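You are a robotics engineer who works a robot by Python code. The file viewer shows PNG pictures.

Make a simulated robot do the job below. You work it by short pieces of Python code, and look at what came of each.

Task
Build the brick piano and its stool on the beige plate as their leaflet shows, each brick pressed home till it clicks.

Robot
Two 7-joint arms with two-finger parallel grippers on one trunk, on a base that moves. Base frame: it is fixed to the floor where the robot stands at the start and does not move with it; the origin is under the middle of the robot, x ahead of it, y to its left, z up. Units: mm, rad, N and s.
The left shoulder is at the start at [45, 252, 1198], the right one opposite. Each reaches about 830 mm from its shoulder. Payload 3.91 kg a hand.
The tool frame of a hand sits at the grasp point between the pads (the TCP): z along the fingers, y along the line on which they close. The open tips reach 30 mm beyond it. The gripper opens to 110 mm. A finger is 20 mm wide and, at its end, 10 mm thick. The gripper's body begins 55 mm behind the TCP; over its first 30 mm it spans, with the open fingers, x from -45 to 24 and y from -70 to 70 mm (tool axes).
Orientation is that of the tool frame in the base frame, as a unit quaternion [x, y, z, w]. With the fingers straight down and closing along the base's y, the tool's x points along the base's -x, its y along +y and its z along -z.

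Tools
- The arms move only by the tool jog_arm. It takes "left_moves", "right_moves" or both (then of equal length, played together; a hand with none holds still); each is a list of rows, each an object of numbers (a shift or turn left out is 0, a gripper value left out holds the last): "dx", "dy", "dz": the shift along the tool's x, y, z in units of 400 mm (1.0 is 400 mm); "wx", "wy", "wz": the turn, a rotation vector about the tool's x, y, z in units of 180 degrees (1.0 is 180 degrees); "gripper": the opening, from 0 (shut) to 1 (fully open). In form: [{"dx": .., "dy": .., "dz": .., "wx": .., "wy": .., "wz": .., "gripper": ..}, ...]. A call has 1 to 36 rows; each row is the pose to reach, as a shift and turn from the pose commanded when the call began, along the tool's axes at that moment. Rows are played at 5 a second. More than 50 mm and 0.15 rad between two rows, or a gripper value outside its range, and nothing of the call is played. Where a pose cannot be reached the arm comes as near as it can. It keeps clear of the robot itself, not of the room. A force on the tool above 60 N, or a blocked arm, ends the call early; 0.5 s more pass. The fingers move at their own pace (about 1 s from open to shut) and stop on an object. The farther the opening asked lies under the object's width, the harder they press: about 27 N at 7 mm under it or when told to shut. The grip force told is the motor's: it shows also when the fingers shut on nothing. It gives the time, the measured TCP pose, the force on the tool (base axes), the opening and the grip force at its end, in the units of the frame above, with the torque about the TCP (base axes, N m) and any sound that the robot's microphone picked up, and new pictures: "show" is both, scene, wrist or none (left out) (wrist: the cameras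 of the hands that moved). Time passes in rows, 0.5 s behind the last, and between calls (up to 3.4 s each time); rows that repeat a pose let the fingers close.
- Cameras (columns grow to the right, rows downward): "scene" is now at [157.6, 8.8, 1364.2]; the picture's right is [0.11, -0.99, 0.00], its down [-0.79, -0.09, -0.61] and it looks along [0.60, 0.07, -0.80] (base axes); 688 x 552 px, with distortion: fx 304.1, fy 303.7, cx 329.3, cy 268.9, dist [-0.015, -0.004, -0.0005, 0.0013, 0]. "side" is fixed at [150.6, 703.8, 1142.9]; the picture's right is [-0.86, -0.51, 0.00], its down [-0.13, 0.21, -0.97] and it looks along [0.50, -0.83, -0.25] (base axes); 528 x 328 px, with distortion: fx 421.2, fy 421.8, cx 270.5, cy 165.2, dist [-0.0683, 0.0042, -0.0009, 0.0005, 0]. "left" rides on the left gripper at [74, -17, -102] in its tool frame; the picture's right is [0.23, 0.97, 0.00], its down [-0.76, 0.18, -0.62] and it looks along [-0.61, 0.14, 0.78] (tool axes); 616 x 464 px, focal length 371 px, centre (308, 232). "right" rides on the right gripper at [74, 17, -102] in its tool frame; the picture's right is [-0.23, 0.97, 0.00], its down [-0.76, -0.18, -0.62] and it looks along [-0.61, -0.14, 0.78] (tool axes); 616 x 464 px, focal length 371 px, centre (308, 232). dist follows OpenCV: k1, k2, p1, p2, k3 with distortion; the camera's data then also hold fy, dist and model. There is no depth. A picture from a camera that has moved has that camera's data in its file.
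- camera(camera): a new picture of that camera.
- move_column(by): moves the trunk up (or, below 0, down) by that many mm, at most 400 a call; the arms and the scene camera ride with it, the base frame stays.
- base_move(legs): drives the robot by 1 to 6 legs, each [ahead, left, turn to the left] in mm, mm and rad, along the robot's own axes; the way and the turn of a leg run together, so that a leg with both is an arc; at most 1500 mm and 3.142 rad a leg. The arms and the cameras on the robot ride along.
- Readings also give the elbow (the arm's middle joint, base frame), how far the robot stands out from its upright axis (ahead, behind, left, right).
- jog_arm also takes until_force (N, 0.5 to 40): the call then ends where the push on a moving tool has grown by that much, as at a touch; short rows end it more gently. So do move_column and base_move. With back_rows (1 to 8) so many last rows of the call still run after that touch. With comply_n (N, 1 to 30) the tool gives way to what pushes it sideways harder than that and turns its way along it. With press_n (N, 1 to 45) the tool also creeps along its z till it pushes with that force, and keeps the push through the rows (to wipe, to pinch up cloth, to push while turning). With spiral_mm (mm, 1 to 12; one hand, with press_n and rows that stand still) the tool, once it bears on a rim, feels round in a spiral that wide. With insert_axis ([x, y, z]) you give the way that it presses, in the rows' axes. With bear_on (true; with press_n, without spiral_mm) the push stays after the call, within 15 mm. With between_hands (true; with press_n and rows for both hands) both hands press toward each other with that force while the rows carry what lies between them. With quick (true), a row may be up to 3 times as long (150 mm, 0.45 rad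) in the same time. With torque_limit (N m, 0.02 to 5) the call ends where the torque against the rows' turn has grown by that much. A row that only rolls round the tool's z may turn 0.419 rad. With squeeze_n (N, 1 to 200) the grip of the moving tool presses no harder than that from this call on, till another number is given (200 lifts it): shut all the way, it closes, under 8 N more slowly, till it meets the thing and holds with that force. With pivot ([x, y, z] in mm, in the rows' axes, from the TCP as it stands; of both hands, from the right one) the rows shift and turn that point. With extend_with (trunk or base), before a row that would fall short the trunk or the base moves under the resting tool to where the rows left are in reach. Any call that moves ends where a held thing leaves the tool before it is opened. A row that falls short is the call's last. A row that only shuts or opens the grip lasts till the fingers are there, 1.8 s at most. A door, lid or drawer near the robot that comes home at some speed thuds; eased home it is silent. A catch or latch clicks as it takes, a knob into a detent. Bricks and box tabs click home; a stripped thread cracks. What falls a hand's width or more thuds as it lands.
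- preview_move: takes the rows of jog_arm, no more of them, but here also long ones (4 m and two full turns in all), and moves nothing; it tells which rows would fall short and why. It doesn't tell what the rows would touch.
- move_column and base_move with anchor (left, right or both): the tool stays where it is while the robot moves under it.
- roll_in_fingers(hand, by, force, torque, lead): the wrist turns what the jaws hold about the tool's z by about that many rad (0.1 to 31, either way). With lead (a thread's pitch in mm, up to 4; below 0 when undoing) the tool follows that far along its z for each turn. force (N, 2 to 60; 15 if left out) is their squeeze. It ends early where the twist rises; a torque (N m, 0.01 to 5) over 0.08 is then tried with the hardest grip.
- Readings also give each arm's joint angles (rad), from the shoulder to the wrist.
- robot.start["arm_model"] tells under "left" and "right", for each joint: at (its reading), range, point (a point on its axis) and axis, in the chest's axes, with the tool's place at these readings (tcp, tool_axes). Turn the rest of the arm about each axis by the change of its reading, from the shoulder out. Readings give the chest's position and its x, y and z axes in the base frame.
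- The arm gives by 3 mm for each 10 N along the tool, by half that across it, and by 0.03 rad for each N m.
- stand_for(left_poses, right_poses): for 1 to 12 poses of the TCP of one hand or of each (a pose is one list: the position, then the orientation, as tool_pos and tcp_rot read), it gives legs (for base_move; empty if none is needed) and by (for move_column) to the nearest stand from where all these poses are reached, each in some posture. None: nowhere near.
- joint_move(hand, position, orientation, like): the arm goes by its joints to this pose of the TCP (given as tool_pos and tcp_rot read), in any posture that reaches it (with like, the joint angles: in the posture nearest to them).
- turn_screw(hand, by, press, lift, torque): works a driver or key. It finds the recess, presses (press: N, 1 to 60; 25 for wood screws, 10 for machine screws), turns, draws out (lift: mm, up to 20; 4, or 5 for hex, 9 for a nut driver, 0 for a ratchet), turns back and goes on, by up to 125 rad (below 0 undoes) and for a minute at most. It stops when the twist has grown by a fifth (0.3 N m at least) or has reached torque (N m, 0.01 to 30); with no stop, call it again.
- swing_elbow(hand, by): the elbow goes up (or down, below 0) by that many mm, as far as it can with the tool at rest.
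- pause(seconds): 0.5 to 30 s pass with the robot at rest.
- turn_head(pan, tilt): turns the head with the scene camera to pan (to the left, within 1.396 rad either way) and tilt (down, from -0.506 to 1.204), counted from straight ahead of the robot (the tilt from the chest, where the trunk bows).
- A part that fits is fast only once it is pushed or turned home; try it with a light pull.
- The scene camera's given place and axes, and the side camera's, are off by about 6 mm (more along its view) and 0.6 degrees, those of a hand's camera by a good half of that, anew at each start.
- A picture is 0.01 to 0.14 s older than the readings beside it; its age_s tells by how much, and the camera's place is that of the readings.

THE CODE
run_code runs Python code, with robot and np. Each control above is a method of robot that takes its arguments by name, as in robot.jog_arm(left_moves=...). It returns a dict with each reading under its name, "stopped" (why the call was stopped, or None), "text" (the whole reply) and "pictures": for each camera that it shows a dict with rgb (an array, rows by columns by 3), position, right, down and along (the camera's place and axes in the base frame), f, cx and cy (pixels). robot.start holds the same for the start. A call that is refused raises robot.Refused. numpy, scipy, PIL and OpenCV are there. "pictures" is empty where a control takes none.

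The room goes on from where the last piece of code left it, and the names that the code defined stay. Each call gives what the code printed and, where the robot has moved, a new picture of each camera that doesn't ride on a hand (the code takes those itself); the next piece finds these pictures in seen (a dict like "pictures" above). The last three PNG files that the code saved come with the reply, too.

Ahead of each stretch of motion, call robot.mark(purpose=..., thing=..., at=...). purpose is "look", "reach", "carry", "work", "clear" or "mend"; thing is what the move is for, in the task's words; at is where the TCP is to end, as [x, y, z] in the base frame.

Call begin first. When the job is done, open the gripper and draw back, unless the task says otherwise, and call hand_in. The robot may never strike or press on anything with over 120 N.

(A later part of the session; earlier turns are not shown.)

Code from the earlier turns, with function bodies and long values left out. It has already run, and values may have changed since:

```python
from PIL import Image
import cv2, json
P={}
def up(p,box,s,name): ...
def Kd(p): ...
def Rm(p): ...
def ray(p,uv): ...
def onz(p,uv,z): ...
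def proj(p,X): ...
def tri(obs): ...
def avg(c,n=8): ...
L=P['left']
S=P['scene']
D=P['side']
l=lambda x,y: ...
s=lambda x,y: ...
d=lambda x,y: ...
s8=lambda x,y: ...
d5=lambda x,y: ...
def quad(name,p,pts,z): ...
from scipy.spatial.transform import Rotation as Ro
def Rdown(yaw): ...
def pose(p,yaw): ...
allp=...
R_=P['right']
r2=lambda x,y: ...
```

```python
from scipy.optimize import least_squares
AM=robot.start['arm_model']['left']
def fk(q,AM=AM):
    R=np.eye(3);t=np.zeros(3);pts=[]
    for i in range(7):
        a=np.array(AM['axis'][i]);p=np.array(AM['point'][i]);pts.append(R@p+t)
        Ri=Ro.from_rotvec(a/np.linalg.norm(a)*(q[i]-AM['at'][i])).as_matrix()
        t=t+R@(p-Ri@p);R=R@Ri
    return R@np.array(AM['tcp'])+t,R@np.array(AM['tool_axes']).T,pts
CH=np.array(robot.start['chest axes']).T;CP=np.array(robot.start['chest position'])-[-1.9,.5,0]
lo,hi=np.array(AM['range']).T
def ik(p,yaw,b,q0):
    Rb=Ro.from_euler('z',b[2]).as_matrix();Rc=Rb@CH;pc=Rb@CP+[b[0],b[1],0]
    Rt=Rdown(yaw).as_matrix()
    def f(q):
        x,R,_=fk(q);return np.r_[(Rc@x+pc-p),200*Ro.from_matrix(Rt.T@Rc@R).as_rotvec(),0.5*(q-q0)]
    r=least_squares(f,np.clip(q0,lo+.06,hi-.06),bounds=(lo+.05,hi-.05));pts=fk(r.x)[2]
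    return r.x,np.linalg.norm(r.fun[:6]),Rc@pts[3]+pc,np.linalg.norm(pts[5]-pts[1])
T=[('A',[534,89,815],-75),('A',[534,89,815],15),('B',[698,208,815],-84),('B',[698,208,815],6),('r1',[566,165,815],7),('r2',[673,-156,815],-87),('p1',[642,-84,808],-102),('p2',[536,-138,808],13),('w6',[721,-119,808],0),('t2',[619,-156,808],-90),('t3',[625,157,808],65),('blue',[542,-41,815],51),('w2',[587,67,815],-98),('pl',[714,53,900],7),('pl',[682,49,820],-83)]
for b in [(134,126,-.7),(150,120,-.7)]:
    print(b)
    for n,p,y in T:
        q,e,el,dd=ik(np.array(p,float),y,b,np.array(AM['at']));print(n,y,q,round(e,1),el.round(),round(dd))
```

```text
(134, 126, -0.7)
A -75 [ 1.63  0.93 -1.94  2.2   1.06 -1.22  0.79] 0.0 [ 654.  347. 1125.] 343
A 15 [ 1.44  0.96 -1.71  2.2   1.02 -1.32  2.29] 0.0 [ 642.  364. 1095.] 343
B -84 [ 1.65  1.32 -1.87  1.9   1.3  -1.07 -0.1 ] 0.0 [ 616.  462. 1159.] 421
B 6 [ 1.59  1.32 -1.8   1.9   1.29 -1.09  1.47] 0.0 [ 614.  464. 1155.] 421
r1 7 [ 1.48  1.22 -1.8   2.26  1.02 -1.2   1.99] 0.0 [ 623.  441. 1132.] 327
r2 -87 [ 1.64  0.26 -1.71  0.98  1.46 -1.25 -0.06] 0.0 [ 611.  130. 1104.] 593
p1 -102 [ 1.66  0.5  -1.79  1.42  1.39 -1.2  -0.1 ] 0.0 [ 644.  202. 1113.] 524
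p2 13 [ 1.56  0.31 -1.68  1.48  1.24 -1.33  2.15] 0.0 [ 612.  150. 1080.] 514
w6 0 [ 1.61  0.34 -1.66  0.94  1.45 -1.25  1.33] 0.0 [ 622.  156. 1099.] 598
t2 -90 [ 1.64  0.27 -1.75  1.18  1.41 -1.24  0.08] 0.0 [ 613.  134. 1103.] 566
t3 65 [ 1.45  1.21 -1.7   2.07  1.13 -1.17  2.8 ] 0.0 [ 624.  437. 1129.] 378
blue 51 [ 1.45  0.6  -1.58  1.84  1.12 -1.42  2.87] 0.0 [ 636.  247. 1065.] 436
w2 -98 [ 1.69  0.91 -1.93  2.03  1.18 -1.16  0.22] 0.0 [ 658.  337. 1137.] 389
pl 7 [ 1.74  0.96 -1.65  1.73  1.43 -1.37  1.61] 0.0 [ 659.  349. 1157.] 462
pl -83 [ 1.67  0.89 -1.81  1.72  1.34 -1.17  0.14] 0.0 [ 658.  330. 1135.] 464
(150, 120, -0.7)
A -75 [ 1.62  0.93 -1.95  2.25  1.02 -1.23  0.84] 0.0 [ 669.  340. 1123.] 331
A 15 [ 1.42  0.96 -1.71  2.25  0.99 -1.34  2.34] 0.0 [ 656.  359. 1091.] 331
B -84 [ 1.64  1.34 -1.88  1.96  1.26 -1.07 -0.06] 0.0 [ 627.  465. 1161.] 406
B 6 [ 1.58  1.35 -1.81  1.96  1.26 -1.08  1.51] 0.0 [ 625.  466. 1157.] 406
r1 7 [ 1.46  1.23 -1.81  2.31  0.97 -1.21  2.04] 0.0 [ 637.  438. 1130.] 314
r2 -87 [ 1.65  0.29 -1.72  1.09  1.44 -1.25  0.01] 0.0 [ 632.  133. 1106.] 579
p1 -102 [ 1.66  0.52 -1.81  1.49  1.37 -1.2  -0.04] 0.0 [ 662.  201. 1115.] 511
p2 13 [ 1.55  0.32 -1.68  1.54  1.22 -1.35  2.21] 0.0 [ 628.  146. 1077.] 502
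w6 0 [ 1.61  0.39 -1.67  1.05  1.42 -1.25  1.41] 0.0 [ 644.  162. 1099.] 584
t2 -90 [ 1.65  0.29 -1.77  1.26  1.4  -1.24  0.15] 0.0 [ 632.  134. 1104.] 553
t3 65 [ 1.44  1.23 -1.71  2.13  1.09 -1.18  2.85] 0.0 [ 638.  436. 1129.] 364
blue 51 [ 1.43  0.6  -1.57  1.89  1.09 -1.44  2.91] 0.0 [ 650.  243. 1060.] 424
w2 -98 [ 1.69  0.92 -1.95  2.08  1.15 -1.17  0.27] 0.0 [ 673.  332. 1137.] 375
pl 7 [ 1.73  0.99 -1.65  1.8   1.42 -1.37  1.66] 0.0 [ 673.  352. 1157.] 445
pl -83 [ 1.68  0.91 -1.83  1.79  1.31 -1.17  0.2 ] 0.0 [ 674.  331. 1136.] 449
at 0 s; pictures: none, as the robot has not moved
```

```python
P0=dict(P)
robot.mark(purpose="look",thing="leaflet and bricks",at=[415,121,1035])
r=robot.turn_head(pan=0.78,tilt=0.88)
print(r['text'])
```

```text
time_s: 1.4
left_tool_pos: [415.1, 121.3, 1034.6]
left_tcp_rot: [-0.001, 1.0, -0.001, 0.0]
left_contact_force: [0.3, -0.6, 0.6]
left_torque: [0.01, -0.01, -0.04]
left_width: 110.2
left_grasp_force: 0.0
left_joint angles: [1.955, 0.616, -1.534, 2.018, 1.625, -1.609, 1.403]
left_elbow: [333.1, 418.3, 1209.6]
right_tool_pos: [277.8, -112.1, 994.2]
right_tcp_rot: [0.0, 1.0, 0.0, 0.001]
right_contact_force: [-0.3, -0.4, 0.5]
right_torque: [0.01, 0.0, 0.0]
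right_width: 110.0
right_grasp_force: 0.1
right_joint angles: [2.946, -0.037, -2.56, 2.461, -0.935, 0.325, -1.703]
right_elbow: [238.6, -224.5, 1468.3]
trunk travel left (down, up): [-455.0, 59.0]
robot x, y, heading: [-1.9, 0.5, 0.0]
stands out: [460.0, 280.0, 482.0, 315.0]
chest position: [25.8, 1.3, 1204.2]
chest axes: [[0.9408, 0.0, -0.3391], [0.0, 1.0, 0.0], [0.3391, 0.0, 0.9408]]
head pan, tilt: [0.778, 0.88]
at 1 s; pictures: scene, side
```

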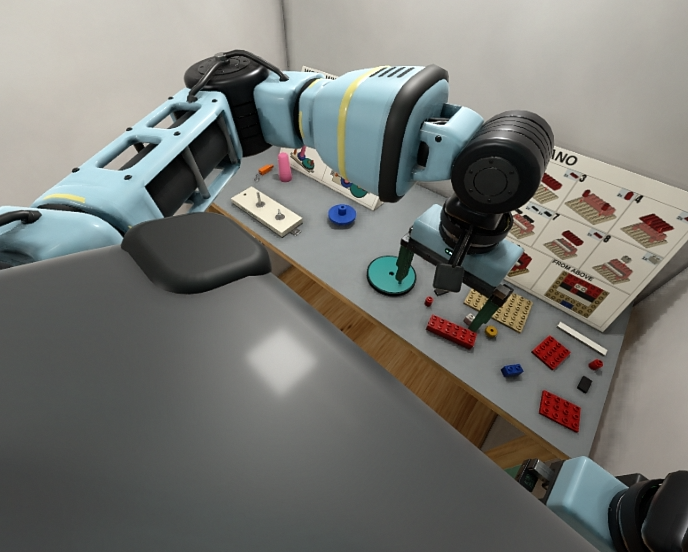

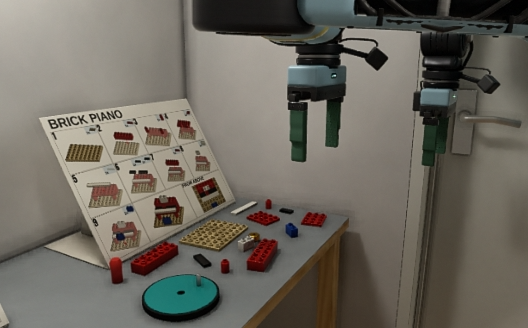

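```python
P1={'scene':avg('scene')}
robot.mark(purpose="reach",thing="red 2x6 brick",at=[535,-52,1035])
r=robot.base_move(legs=[[93,167,-0.7]])
print(r['text'])
P2={c:avg(c) for c in ['scene','side','left']}
up(P2['left'],(0,0,616,464),2,'a.png')
```

```text
time_s: 3.9
left_tool_pos: [535.8, -49.0, 1033.5]
left_tcp_rot: [0.34, 0.94, 0.0, 0.0]
left_contact_force: [-0.1, -1.1, -0.5]
left_torque: [0.0, 0.01, -0.02]
left_width: 110.2
left_grasp_force: 0.0
left_joint angles: [1.955, 0.616, -1.534, 2.018, 1.625, -1.611, 1.403]
left_elbow: [666.0, 231.6, 1209.1]
right_tool_pos: [279.1, -140.3, 993.7]
right_tcp_rot: [0.341, 0.94, 0.0, 0.002]
right_contact_force: [0.4, 0.6, 0.4]
right_torque: [0.01, -0.02, -0.02]
right_width: 110.0
right_grasp_force: 0.1
right_joint angles: [2.946, -0.037, -2.56, 2.461, -0.935, 0.325, -1.703]
right_elbow: [180.2, -203.0, 1469.3]
trunk travel left (down, up): [-455.0, 59.0]
robot x, y, heading: [138.3, 121.0, -0.701]
stands out: [459.0, 280.0, 482.0, 315.0]
chest position: [159.3, 106.6, 1204.7]
chest axes: [[0.7224, -0.6028, -0.3387], [0.6408, 0.7677, 0.0003], [0.2599, -0.2173, 0.9409]]
head pan, tilt: [0.778, 0.88]
at 4 s; pictures: scene, side, a.png
```

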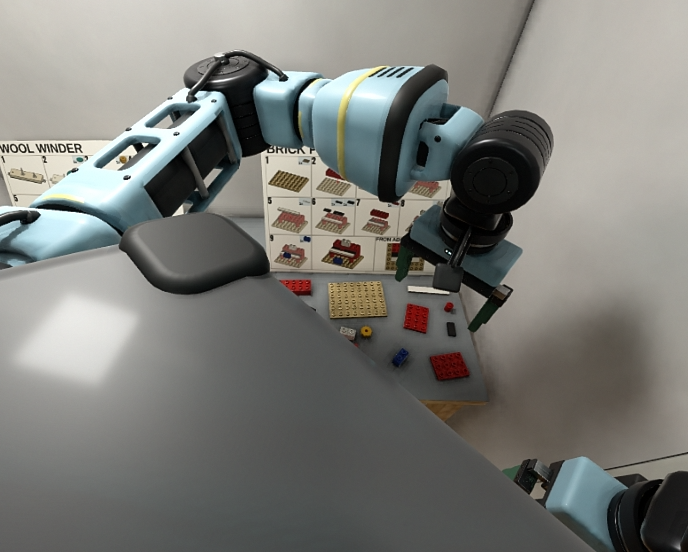

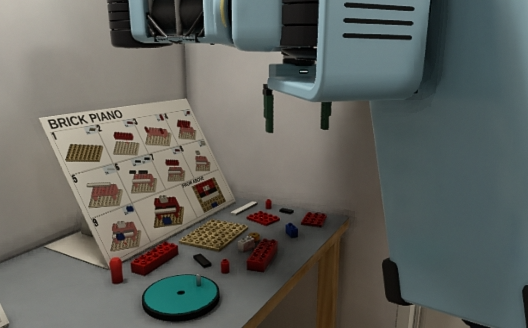

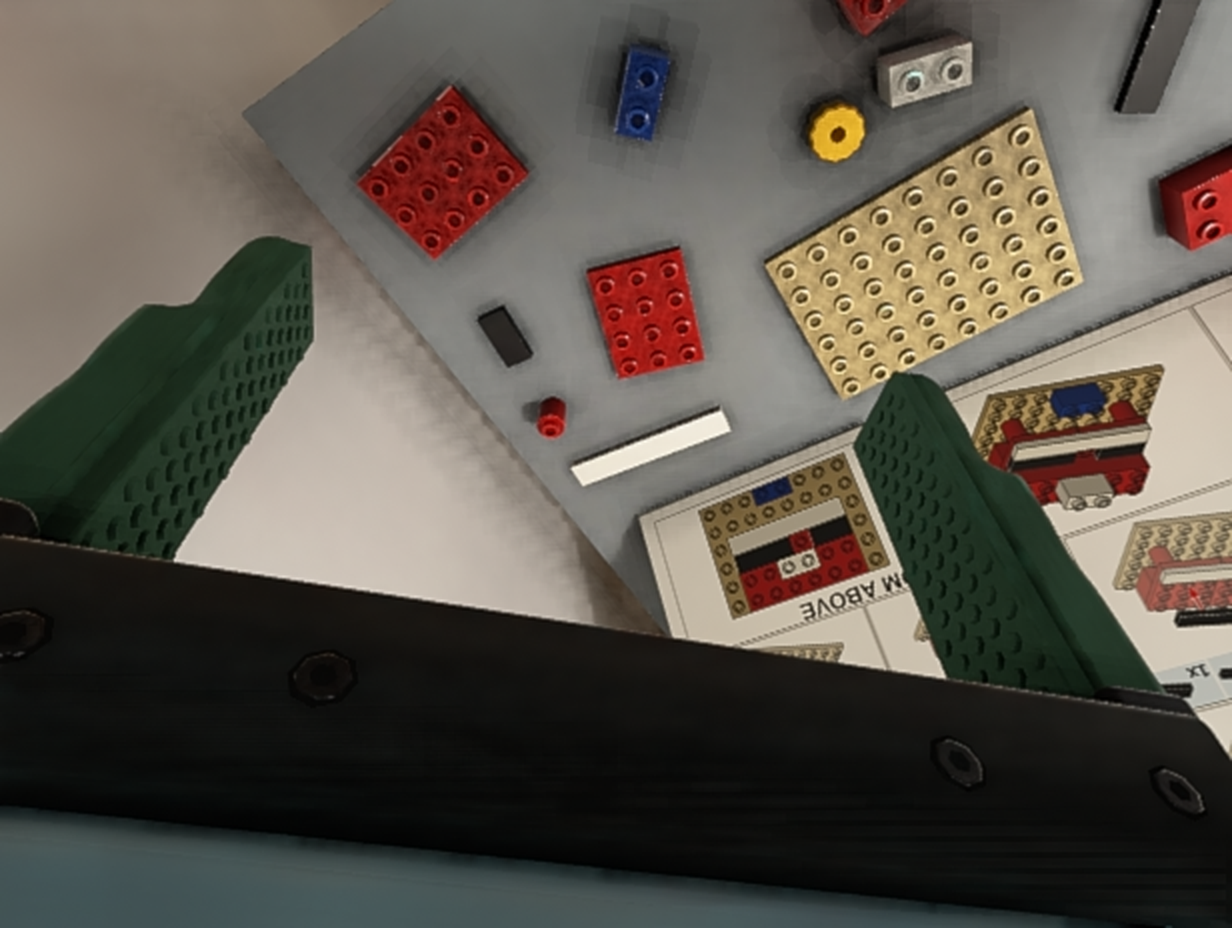

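```python
def planeview(p,O,ex,ey,w,h,s):
    u,v=np.meshgrid(np.arange(int(w*s))/s,np.arange(int(h*s))/s)
    X=np.array(O)+u[...,None]*ex+v[...,None]*ey
    K,dd=Kd(p);Xc=(X-p['position'])@Rm(p).T
    x=Xc[...,0]/Xc[...,2];y=Xc[...,1]/Xc[...,2];r2_=x*x+y*y
    k=1+dd[0]*r2_+dd[1]*r2_**2
    xd=x*k+2*dd[2]*x*y+dd[3]*(r2_+2*x*x);yd=y*k+dd[2]*(r2_+2*y*y)+2*dd[3]*x*y
    return cv2.remap(p['rgb'],(K[0,0]*xd+K[0,2]).astype('f4'),(K[1,1]*yd+K[1,2]).astype('f4'),cv2.INTER_LANCZOS4)
BR=np.array([772.5,-151,777.7]);TR=np.array([919.3,-140.4,1041.9]);BL=np.array([752.5,269.7,777.7])
exl=(BR-BL)/np.linalg.norm(BR-BL);eyl=(BR-TR);H=np.linalg.norm(eyl);eyl/=H
TL=BL-eyl*H
Image.fromarray(planeview(P2['left'],TL+exl*90+eyl*120,exl,eyl,340,190,4)).save('a.png')
Image.fromarray(planeview(P2['scene'],TL,exl,eyl,425,305,3.2)).save('b.png')
Image.fromarray(planeview(P1['scene'],TL,exl,eyl,425,305,3.2)).save('c.png')
```

```text
at 4 s; pictures: a.png, b.png, c.png
```

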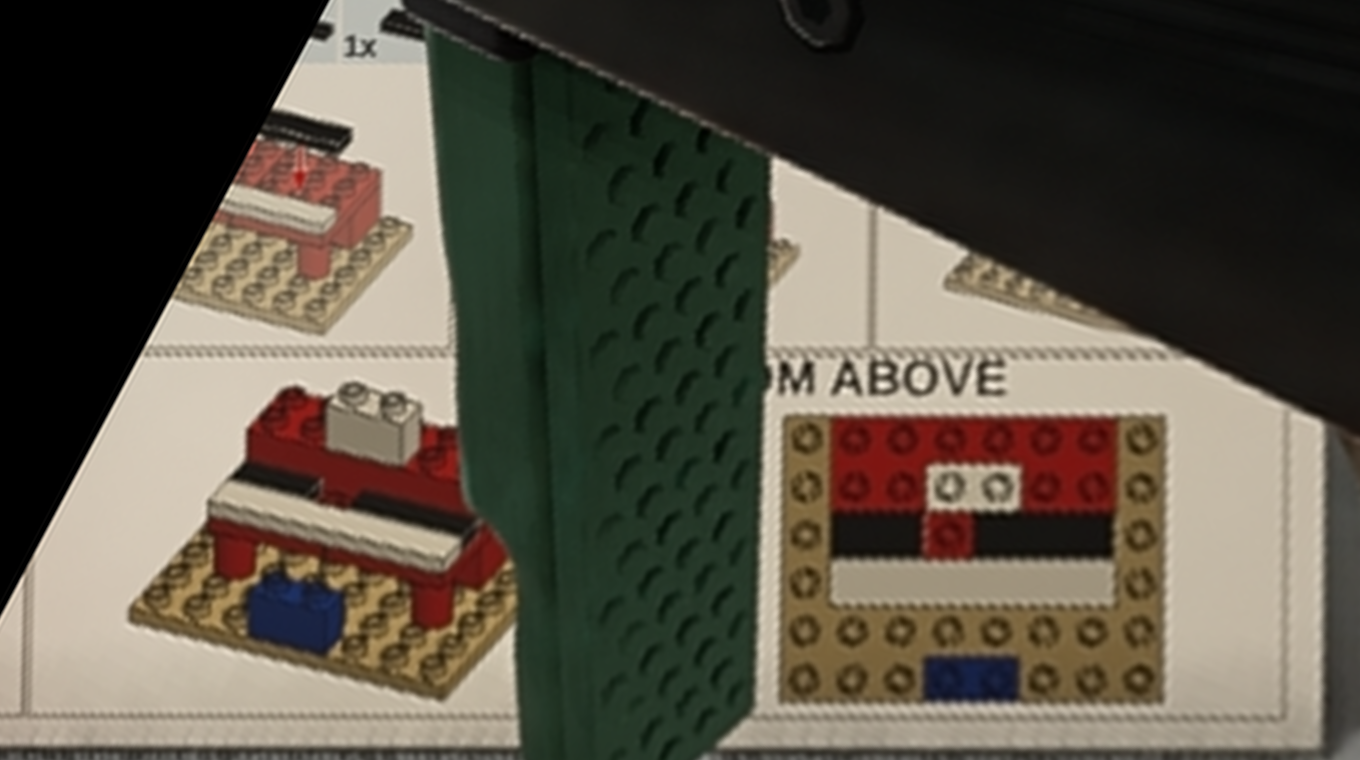

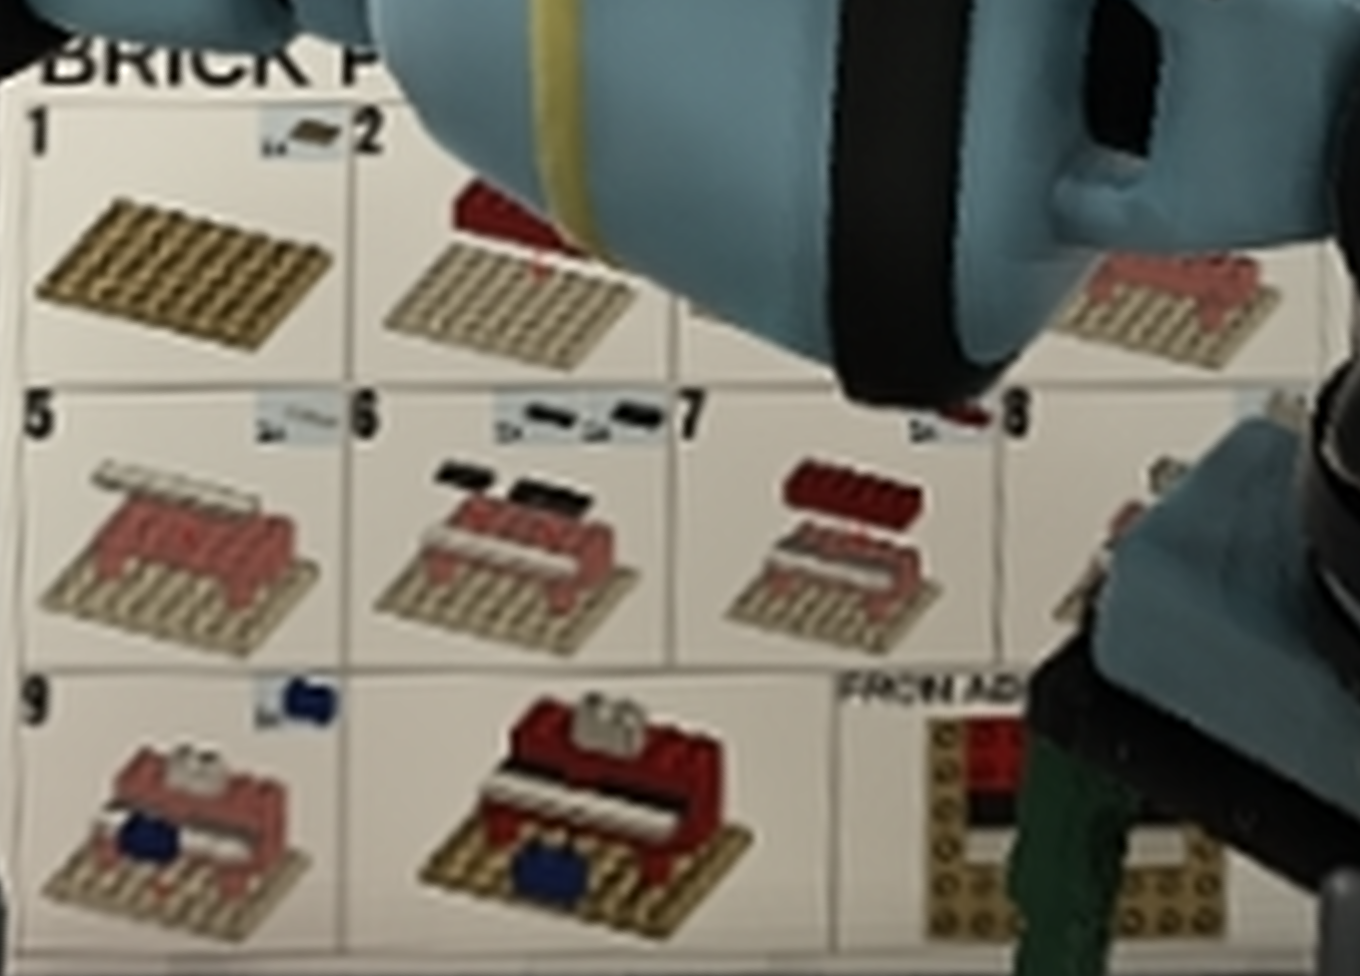

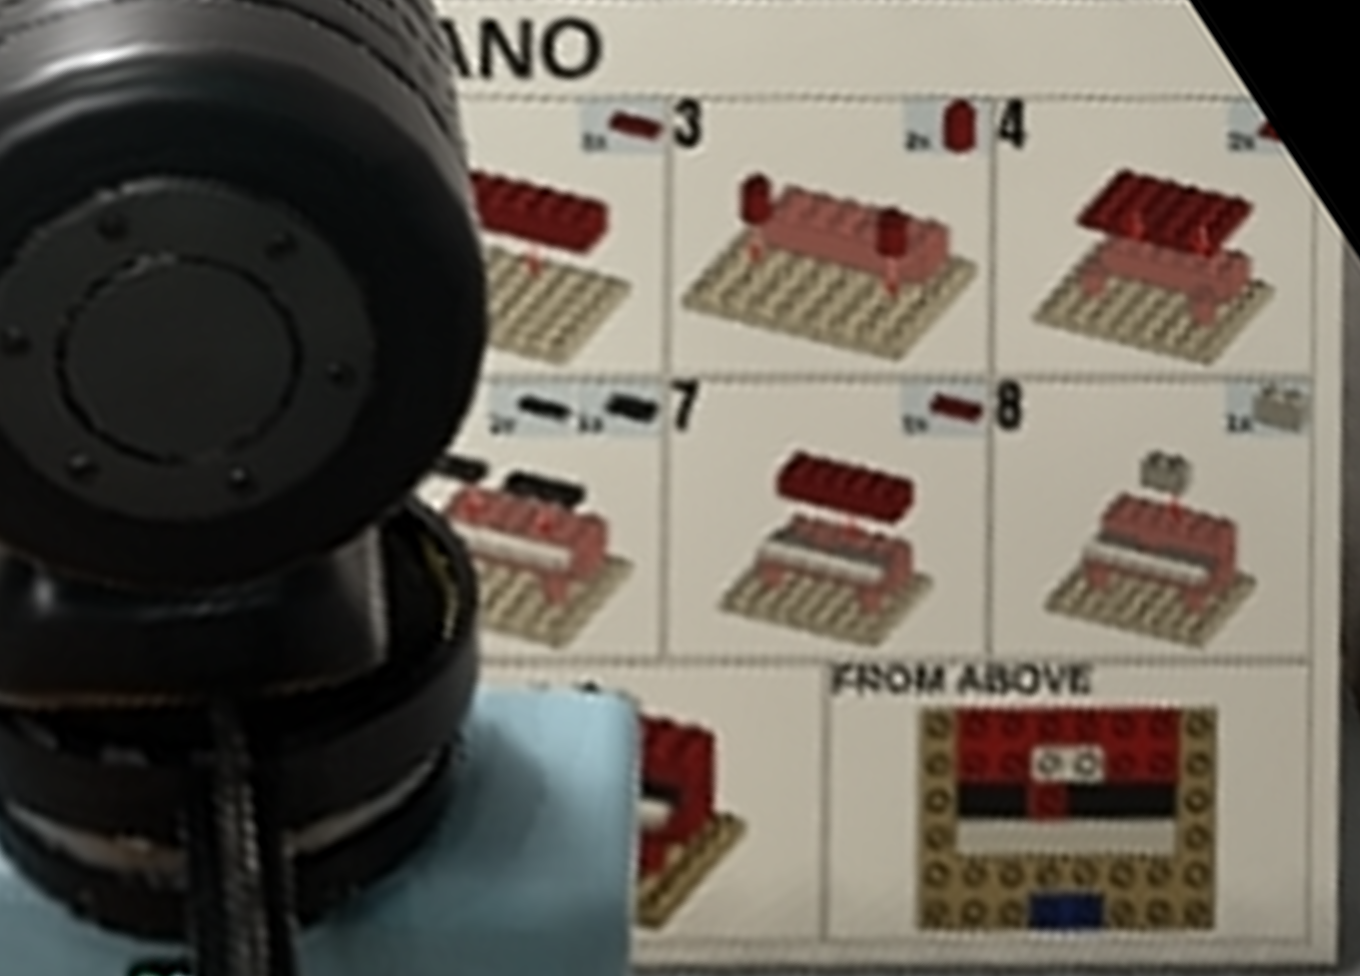

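```python
last=r
print(r['left_tool_pos'],r['left_tcp_rot'])
for p,rr in [(P0['left'],robot.start),(P2['left'],r)]:
    Rt=Ro.from_quat(rr['left_tcp_rot']).as_matrix()
    print((p['position']-np.array(rr['left_tool_pos']))@Rt); print(np.round(Rm(p)@Rt,4).tolist())
print(robot.camera(camera='left')['text'])
p=P2['left'];Rt=Ro.from_quat(r['left_tcp_rot']).as_matrix();tp=np.array(r['left_tool_pos'])
tips=np.array([[10,-55,30],[-10,-55,30],[10,55,30],[-10,55,30],[10,-55,0],[-10,-55,0],[10,55,0],[-10,55,0],[10,65,30],[10,-65,30]])
uv=proj(p,tips@Rt.T+tp);print(uv)
im=cv2.resize(p['rgb'],None,fx=3,fy=3,interpolation=cv2.INTER_CUBIC)
for u in uv: cv2.circle(im,tuple(((u+.5)*3-.5).round().astype(int)),3,(255,0,255),-1)
Image.fromarray(im[300:1000,200:1600]).save('a.png')
def top(p,c,z,w,h,s,yaw=0):
    # seen from the robot: up = +x(yaw), right = -y(yaw)
    a=np.radians(yaw);fx=np.array([np.cos(a),np.sin(a),0]);ly=np.array([-np.sin(a),np.cos(a),0])
    return planeview(p,np.array([c[0],c[1],z])+fx*h/2+ly*w/2,-ly,-fx,w,h,s)
Image.fromarray(top(P2['left'],[682,49],785,160,120,8,7)).save('b.png')
Image.fromarray(top(P0['left'],[682,49],785,160,120,8,7)).save('c.png')
```

```text
[535.8, -49.0, 1033.5] [0.34, 0.94, 0.0, 0.0]
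[  75.13  -15.85 -101.57]
[[0.2264, 0.974, -0.0023], [-0.7621, 0.1757, -0.6232], [-0.6066, 0.1428, 0.7821]]
[  74.36  -17.26 -101.5 ]
[[0.2274, 0.9738, -0.0003], [-0.7625, 0.1779, -0.6221], [-0.6057, 0.1417, 0.7829]]
taken
[[168.45 124.95]
 [168.48 171.69]
 [443.67 183.59]
 [423.4  221.56]
 [139.5  163.89]
 [142.34 215.62]
 [468.46 228.51]
 [442.67 268.96]
 [465.92 188.33]
 [140.29 118.95]]
at 4 s; pictures: a.png, b.png, c.png
```

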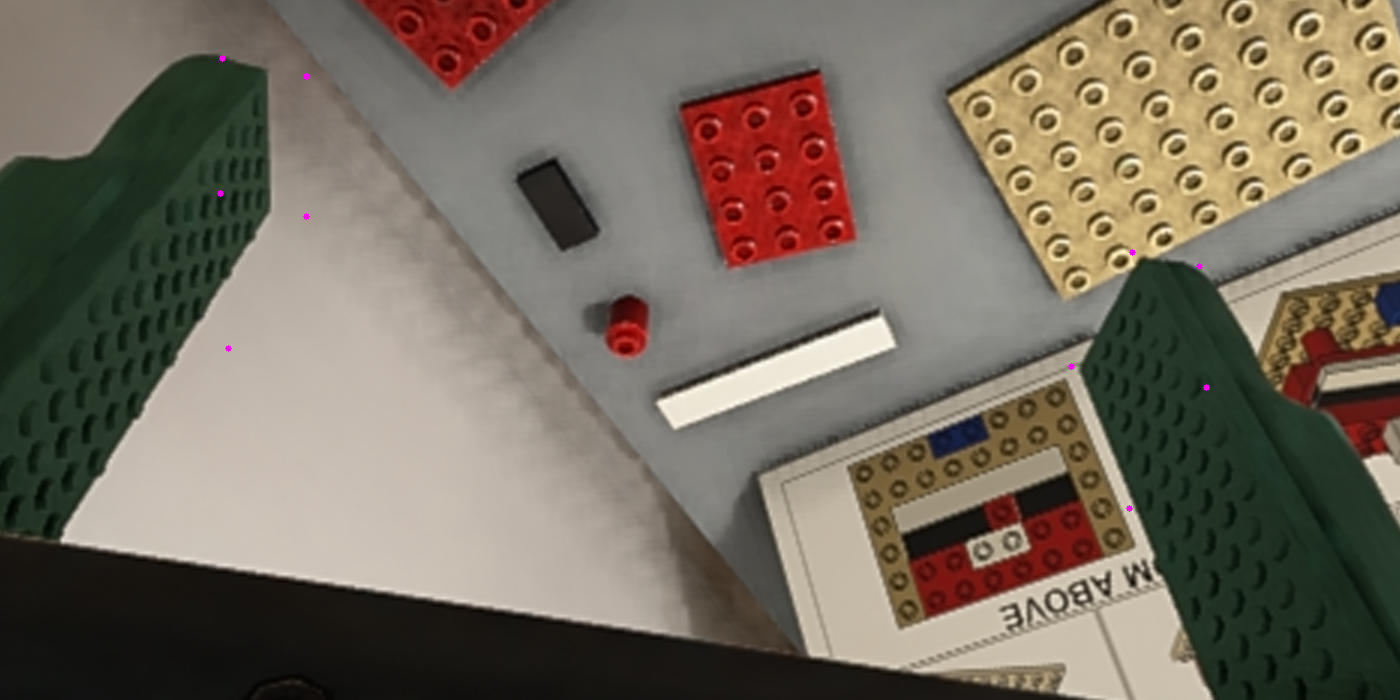

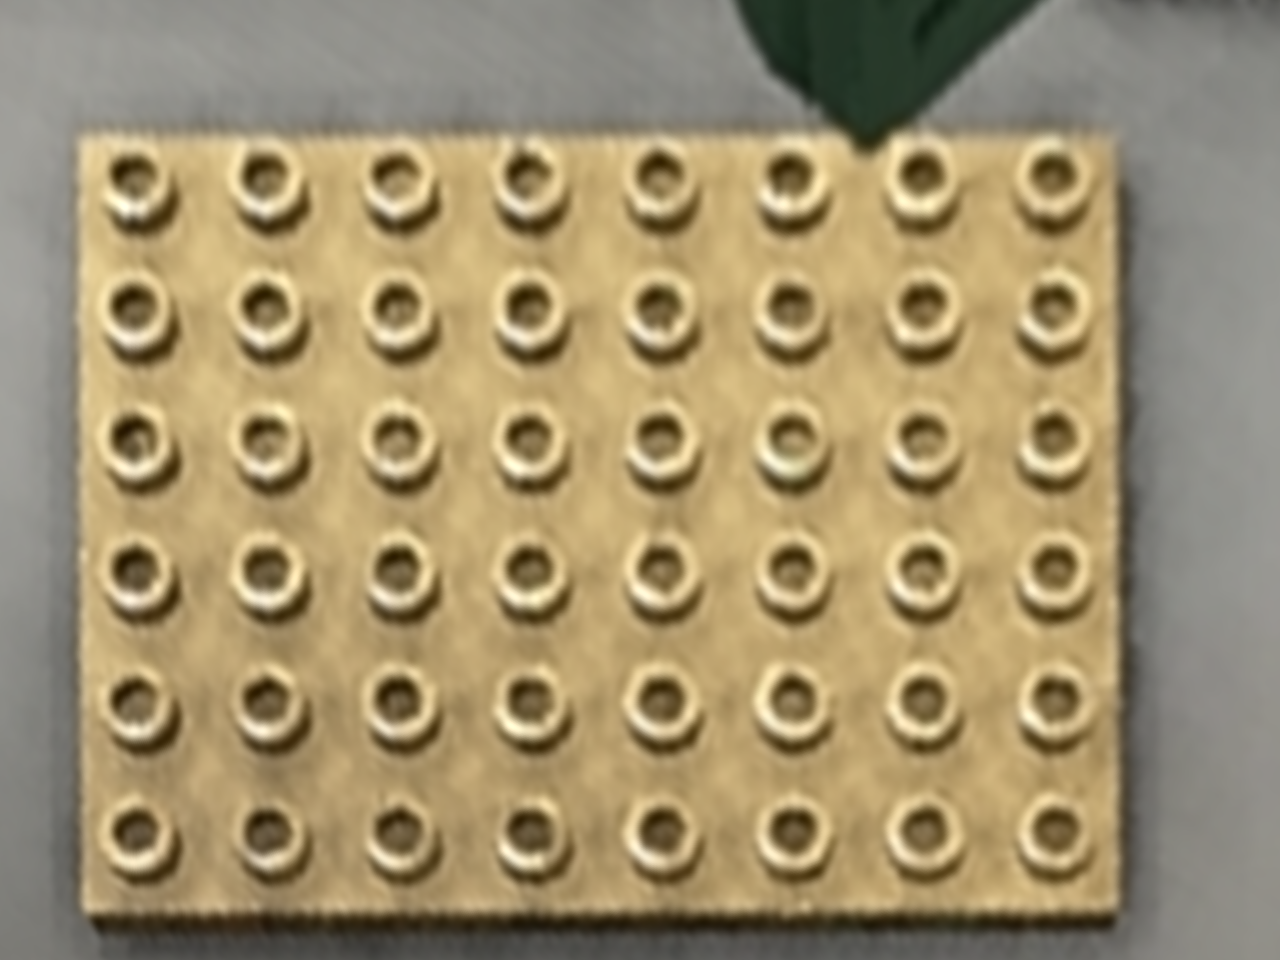

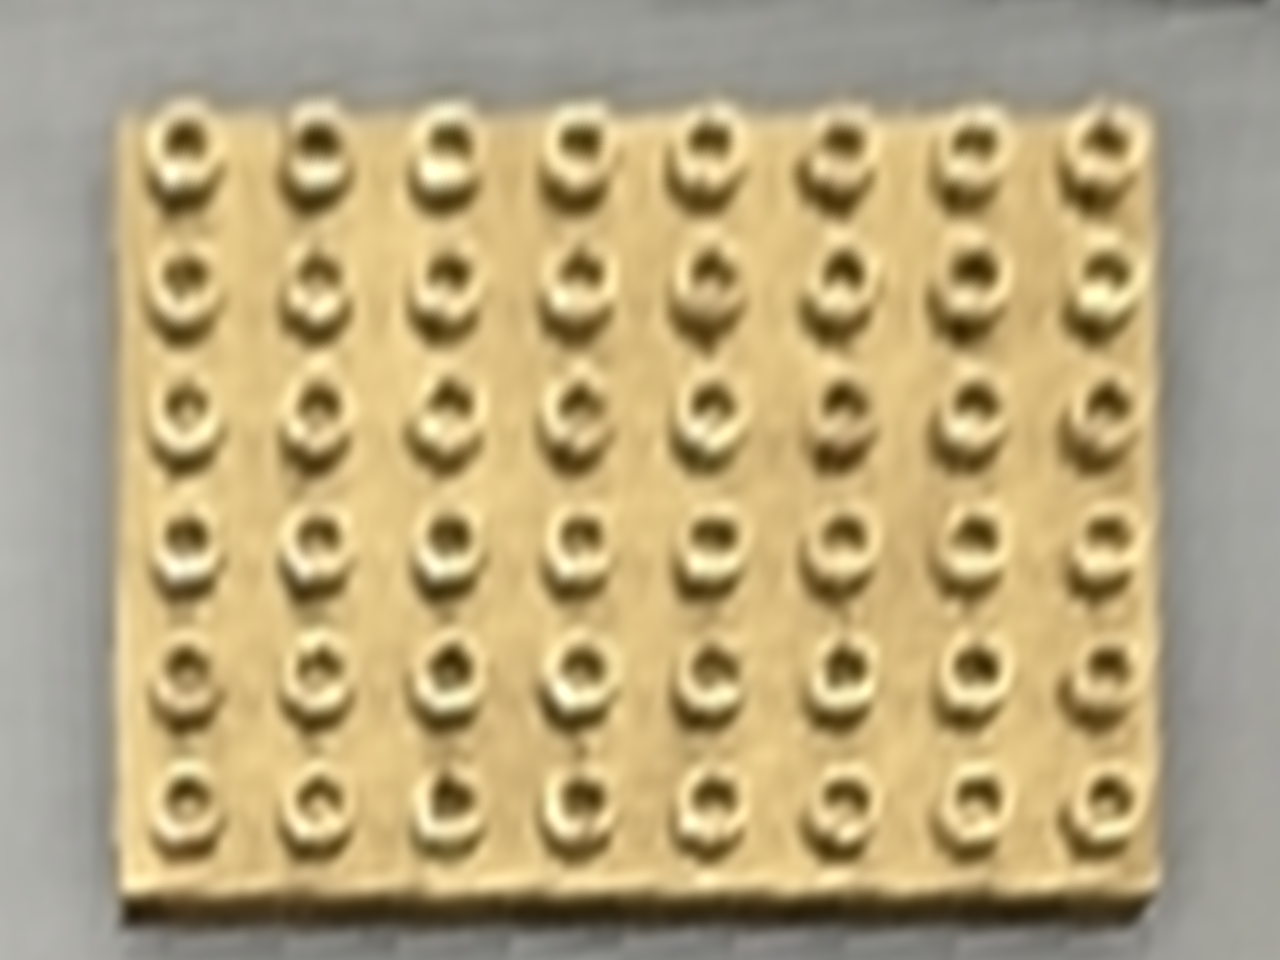

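```python
from scipy.ndimage import map_coordinates, gaussian_filter
F=370.7;C0=np.array([307.5,231.5])
def T_(R,t): M=np.eye(4);M[:3,:3]=R;M[:3,3]=t;return M
def Tv(v): return T_(Ro.from_rotvec(v[3:6]).as_matrix(),v[:3])
def Tz(x,y,z,yaw): return T_(Ro.from_euler('z',yaw,degrees=True).as_matrix(),[x,y,z])
inv=np.linalg.inv
def Tcam(p): return T_(Rm(p).T,p['position'])
def ap(T,X): return np.asarray(X,float)@T[:3,:3].T+T[:3,3]
def pj(Tco,X): Y=ap(Tco,X);return Y[...,:2]/Y[...,2:]*F+C0
PITCH=16.;RH=2.8;HS=3.3
# model edges: rows [x,y,z, nx,ny,nz (outward normal step), sign]; origin at middle of the top face; x depth, y width
def m_studs(nx,ny,cells=None,z=0,k=16,off=(0,0)):
    E=[]
    for i in range(nx):
        for j in range(ny):
            if cells is not None and (i,j) not in cells: continue
            c=np.array([((nx-1)/2-i)*PITCH+off[0],((ny-1)/2-j)*PITCH+off[1],z+HS])
            for a in np.arange(k)*2*np.pi/k:
                n=np.array([np.cos(a),np.sin(a),0]);E.append(np.r_[c+RH*n,-n[1],n[0],0,n,1])
    return np.array(E)
def m_line(a,b,n,step=2,mar=1.5,sign=0):
    a=np.array(a,float);b=np.array(b,float);Ln=np.linalg.norm(b-a);t=(b-a)/Ln
    return np.array([np.r_[a+t*u,t,n,sign] for u in np.linspace(mar,Ln-mar,max(2,int(Ln/step)))])
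def m_rect(lx,ly,z=0,sides='+x-x+y-y',step=2):
    a,b=lx/2,ly/2;E=[]
    if '+x' in sides:E.append(m_line([a,-b,z],[a,b,z],[1,0,0],step))
    if '-x' in sides:E.append(m_line([-a,-b,z],[-a,b,z],[-1,0,0],step))
    if '+y' in sides:E.append(m_line([-a,b,z],[a,b,z],[0,1,0],step))
    if '-y' in sides:E.append(m_line([-a,-b,z],[a,-b,z],[0,-1,0],step))
    return np.vstack(E)
def greenmask(rgb):
    f=gaussian_filter(rgb.astype(float),(1,1,0));m=(f[...,1]>f[...,0]*1.22+2)&(f[...,1]>f[...,2]*1.08+1)
    m=cv2.morphologyEx(m.astype('u1'),cv2.MORPH_OPEN,np.ones((3,3)));m=cv2.morphologyEx(m,cv2.MORPH_CLOSE,np.ones((7,7)))
    m=cv2.dilate(m,np.ones((7,7)))>0
    v,u=np.mgrid[:464,:616];return m|(v>263+u*0.1487)
def search(img,mask,Tco,E,w):
    u=pj(Tco,E[:,:3]);t=pj(Tco,E[:,:3]+.1*E[:,3:6])-u;n0=pj(Tco,E[:,:3]+.1*E[:,6:9])-u
    n=np.c_[-t[:,1],t[:,0]];n/=np.linalg.norm(n,axis=1,keepdims=True);n*=np.where((n*n0).sum(1)<0,-1,1)[:,None]
    ss=np.arange(-w-.5,w+.51,.25);Q=u[:,None]+ss[None,:,None]*n[:,None]
    I=np.stack([map_coordinates(img[...,c],[Q[...,1],Q[...,0]],order=3,prefilter=False,mode='nearest') for c in range(3)],-1)
    G=(I[:,4:]-I[:,:-4]);g=np.where(E[:,9:10]==0,np.linalg.norm(G,axis=-1),E[:,9:10]*G.sum(-1)/1.7);s_=ss[2:-2]
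    k=np.argmax(g,1);ok=(k>0)&(k<len(s_)-1);k=np.clip(k,1,len(s_)-2);i=np.arange(len(k))
    a,b,c=g[i,k-1],g[i,k],g[i,k+1];dd=s_[k]+.25*np.clip(.5*(a-c)/np.minimum(a-2*b+c,-1e-6),-1,1)
    ok&=(u[:,0]>3)&(u[:,0]<612)&(u[:,1]>3)&(u[:,1]<460)&(b>3)
    ui=np.clip(u.round().astype(int),0,[615,463]);ok&=~mask[ui[:,1],ui[:,0]]
    return u+dd[:,None]*n,n,ok
def efit(p,Tfun,x0,E,ws=(3,2,1.5,1.5),prior=None,mask=None):
    img=p['rgb'].astype(float)
    if mask is None: mask=greenmask(p['rgb'])
    x=np.array(x0,float);Ef=E if callable(E) else (lambda x:E)
    for w in ws:
        q,n,ok=search(img,mask,Tfun(x),Ef(x),w)
        def f(x):
            e=((pj(Tfun(x),Ef(x)[ok,:3])-q[ok])*n[ok]).sum(1)
            return e if prior is None else np.r_[e,prior(x)]
        rr=least_squares(f,x,loss='soft_l1',f_scale=.3,x_scale='jac');x=rr.x
    return x,dict(n=int(ok.sum()),of=len(ok),med=round(float(np.median(np.abs(rr.fun[:ok.sum()]))),2),q=q[ok],nn=n[ok],X=Ef(x)[ok,:3])
def show(p,items,name,s=5,mar=25,box=None):
    U=[pj(T,E[:,:3]) for T,E in items];A=np.vstack(U)
    if box is None: box=np.r_[np.maximum(A.min(0)-mar,0),np.minimum(A.max(0)+mar,[616,464])].astype(int)
    box=np.array(box);s=min(s,1400//(box[2]-box[0]),1100//(box[3]-box[1]))
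    im=cv2.resize(p['rgb'][box[1]:box[3],box[0]:box[2]],None,fx=s,fy=s,interpolation=cv2.INTER_CUBIC)
    for u,col in zip(U,[(0,255,255),(255,0,255),(0,255,0),(255,255,0)]*5):
        for w in ((u-box[:2]+.5)*s-.5): cv2.circle(im,tuple(np.round(w*8).astype(int)),10,col,-1,cv2.LINE_AA,3)
    if name: Image.fromarray(im).save(name)
    return im
EP=m_studs(6,8)
res=[]
for p,g,nm in [(P0['left'],[685.2,43.8,782,7],'a.png'),(P2['left'],[680.8,55,782,7],'b.png')]:
    Tc=inv(Tcam(p))
    T0=Tz(*g)
    x,i=efit(p,lambda x:Tc@T0@Tz(x[0],x[1],x[2],x[3]),[0,0,0,0],EP,ws=(3,3,2))
    T0=T0@Tz(*x);print(T0[:3,3],i['n'],i['med'])
    x,i=efit(p,lambda x:Tc@T0@Tv(x),np.zeros(6),EP,ws=(2,1.5,1.5))
    T0=T0@Tv(x);print(T0[:3,3],Ro.from_matrix(T0[:3,:3]).as_euler('xyz',degrees=True),i['n'],i['med'])
    res.append(Tc@T0)
    show(p,[(Tc@T0,EP),(Tc@T0,m_rect(96,128)),(Tc@T0,m_rect(96,128,-4.8,'-x'))],nm,s=10,mar=6)
```

```text
[700.76  41.6  761.41] 555 0.87
[697.2   42.41 764.9 ] [2.43 1.48 9.48] 471 0.57
[673.63  52.82 791.1 ] 758 0.1
[673.65  52.83 791.05] [0.19 0.04 7.26] 765 0.1
at 4 s; pictures: a.png, b.png
```

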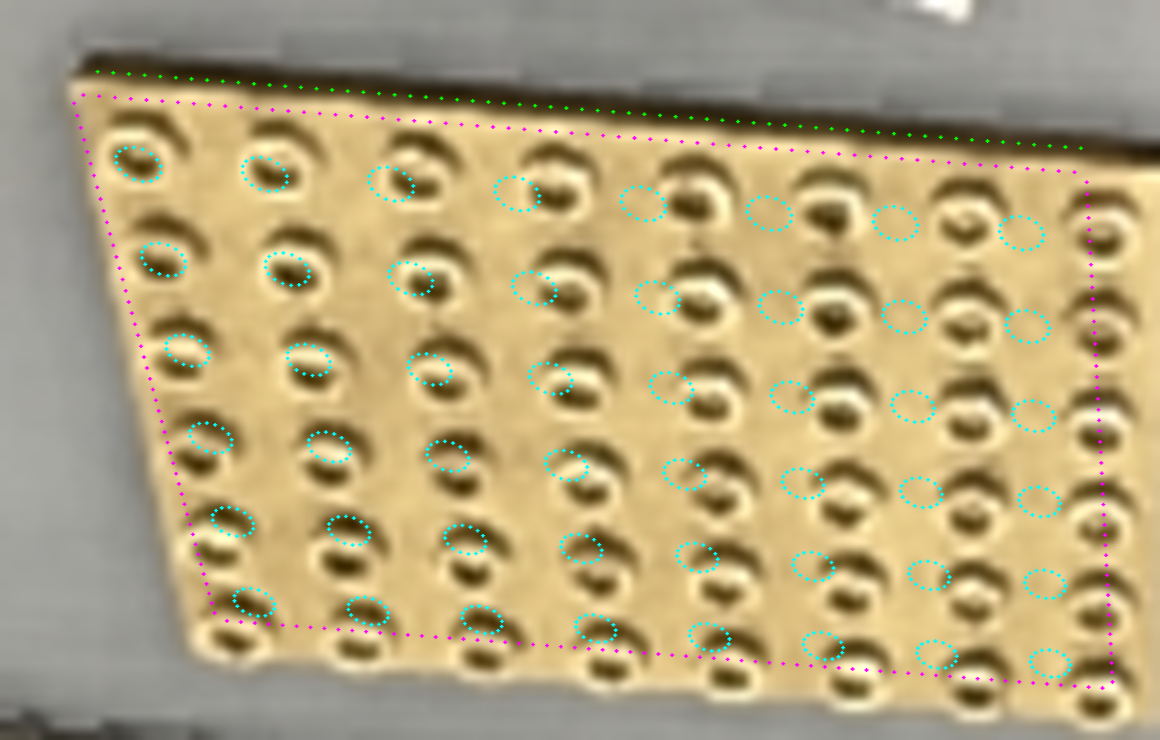

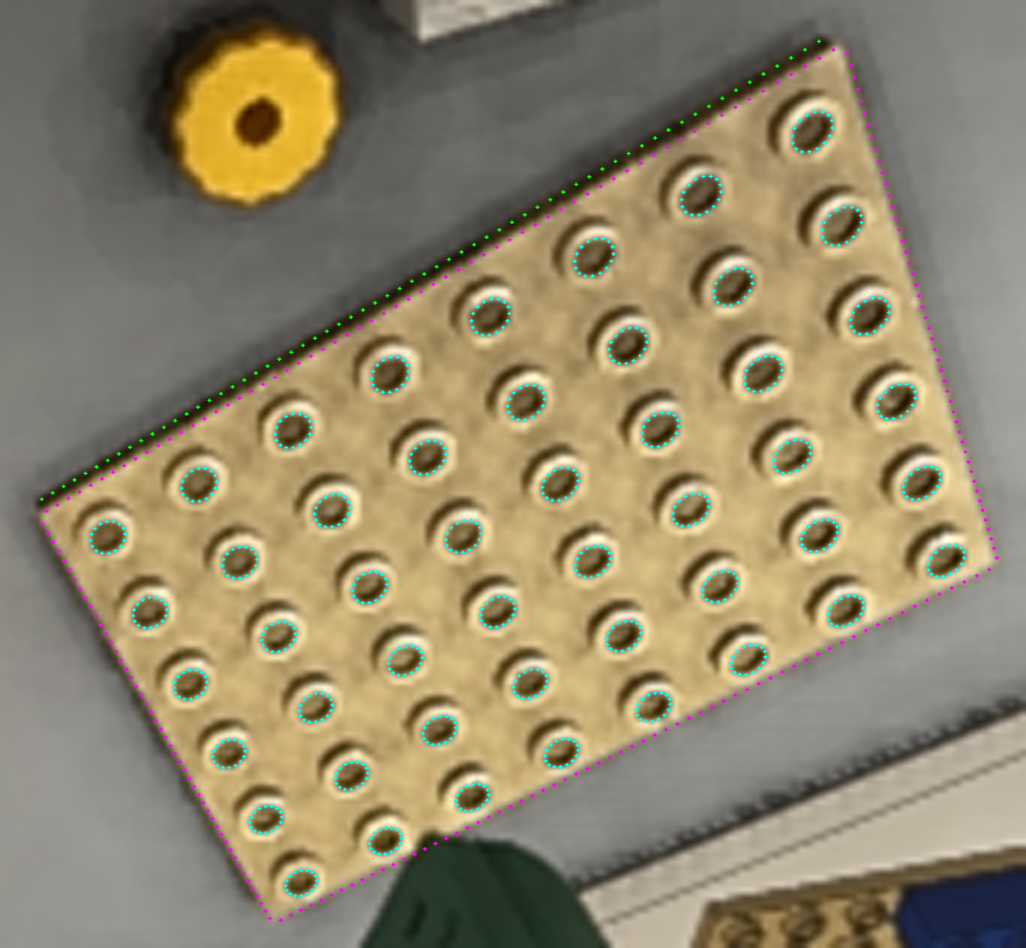

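```python
Rn=np.array([[0.227,0.9739,0.0],[-0.7623,0.1776,-0.6224],[-0.6061,0.1413,0.7827]])
# nominal mount: looks at the TCP from [74,-17,-102]
u_,s_,vt_=np.linalg.svd(Rn);Rn=u_@vt_
MN=T_(Rn.T,[74.4,-17.0,-101.6])
def pnp_init(p,cells,uv):
    X=np.array([[(2.5-i)*16,(3.5-j)*16,HS] for i,j in cells])
    K=np.array([[F,0,C0[0]],[0,F,C0[1]],[0,0,1]])
    ok,rv,tv=cv2.solvePnP(X,np.array(uv,float),K,None,flags=cv2.SOLVEPNP_IPPE)
    return Tv(np.r_[tv.ravel(),rv.ravel()])
T0=pnp_init(P0['left'],[(5,7),(5,0),(0,0),(0,7)],[l(459,503),l(748,526),l(747,666),l(487,649)])
x,i0=efit(P0['left'],lambda x:T0@Tv(x),np.zeros(6),EP,ws=(2,1.5,1.5));T0=T0@Tv(x);res[0]=T0
W=Tcam(P0['left'])@T0;print(W[:3,3],Ro.from_matrix(W[:3,:3]).as_euler('xyz',degrees=True),i0['n'],i0['med'])
show(P0['left'],[(T0,EP),(T0,m_rect(96,128)),(T0,m_rect(96,128,-4.8,'-x'))],'a.png',s=10,mar=6)
g=lambda a:np.clip((a/255.)**.6*255,0,255).astype('u1')
Image.fromarray(np.hstack([cv2.resize(g(P2['left']['rgb'])[105:195,105:175],None,fx=10,fy=10,interpolation=cv2.INTER_CUBIC),cv2.resize(g(P2['left']['rgb'])[170:260,415:485],None,fx=10,fy=10,interpolation=cv2.INTER_CUBIC)])).save('b.png')
```

```text
[678.32  49.91 791.99] [176.18  31.26 101.69] 349 0.58
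at 4 s; pictures: a.png, b.png
```

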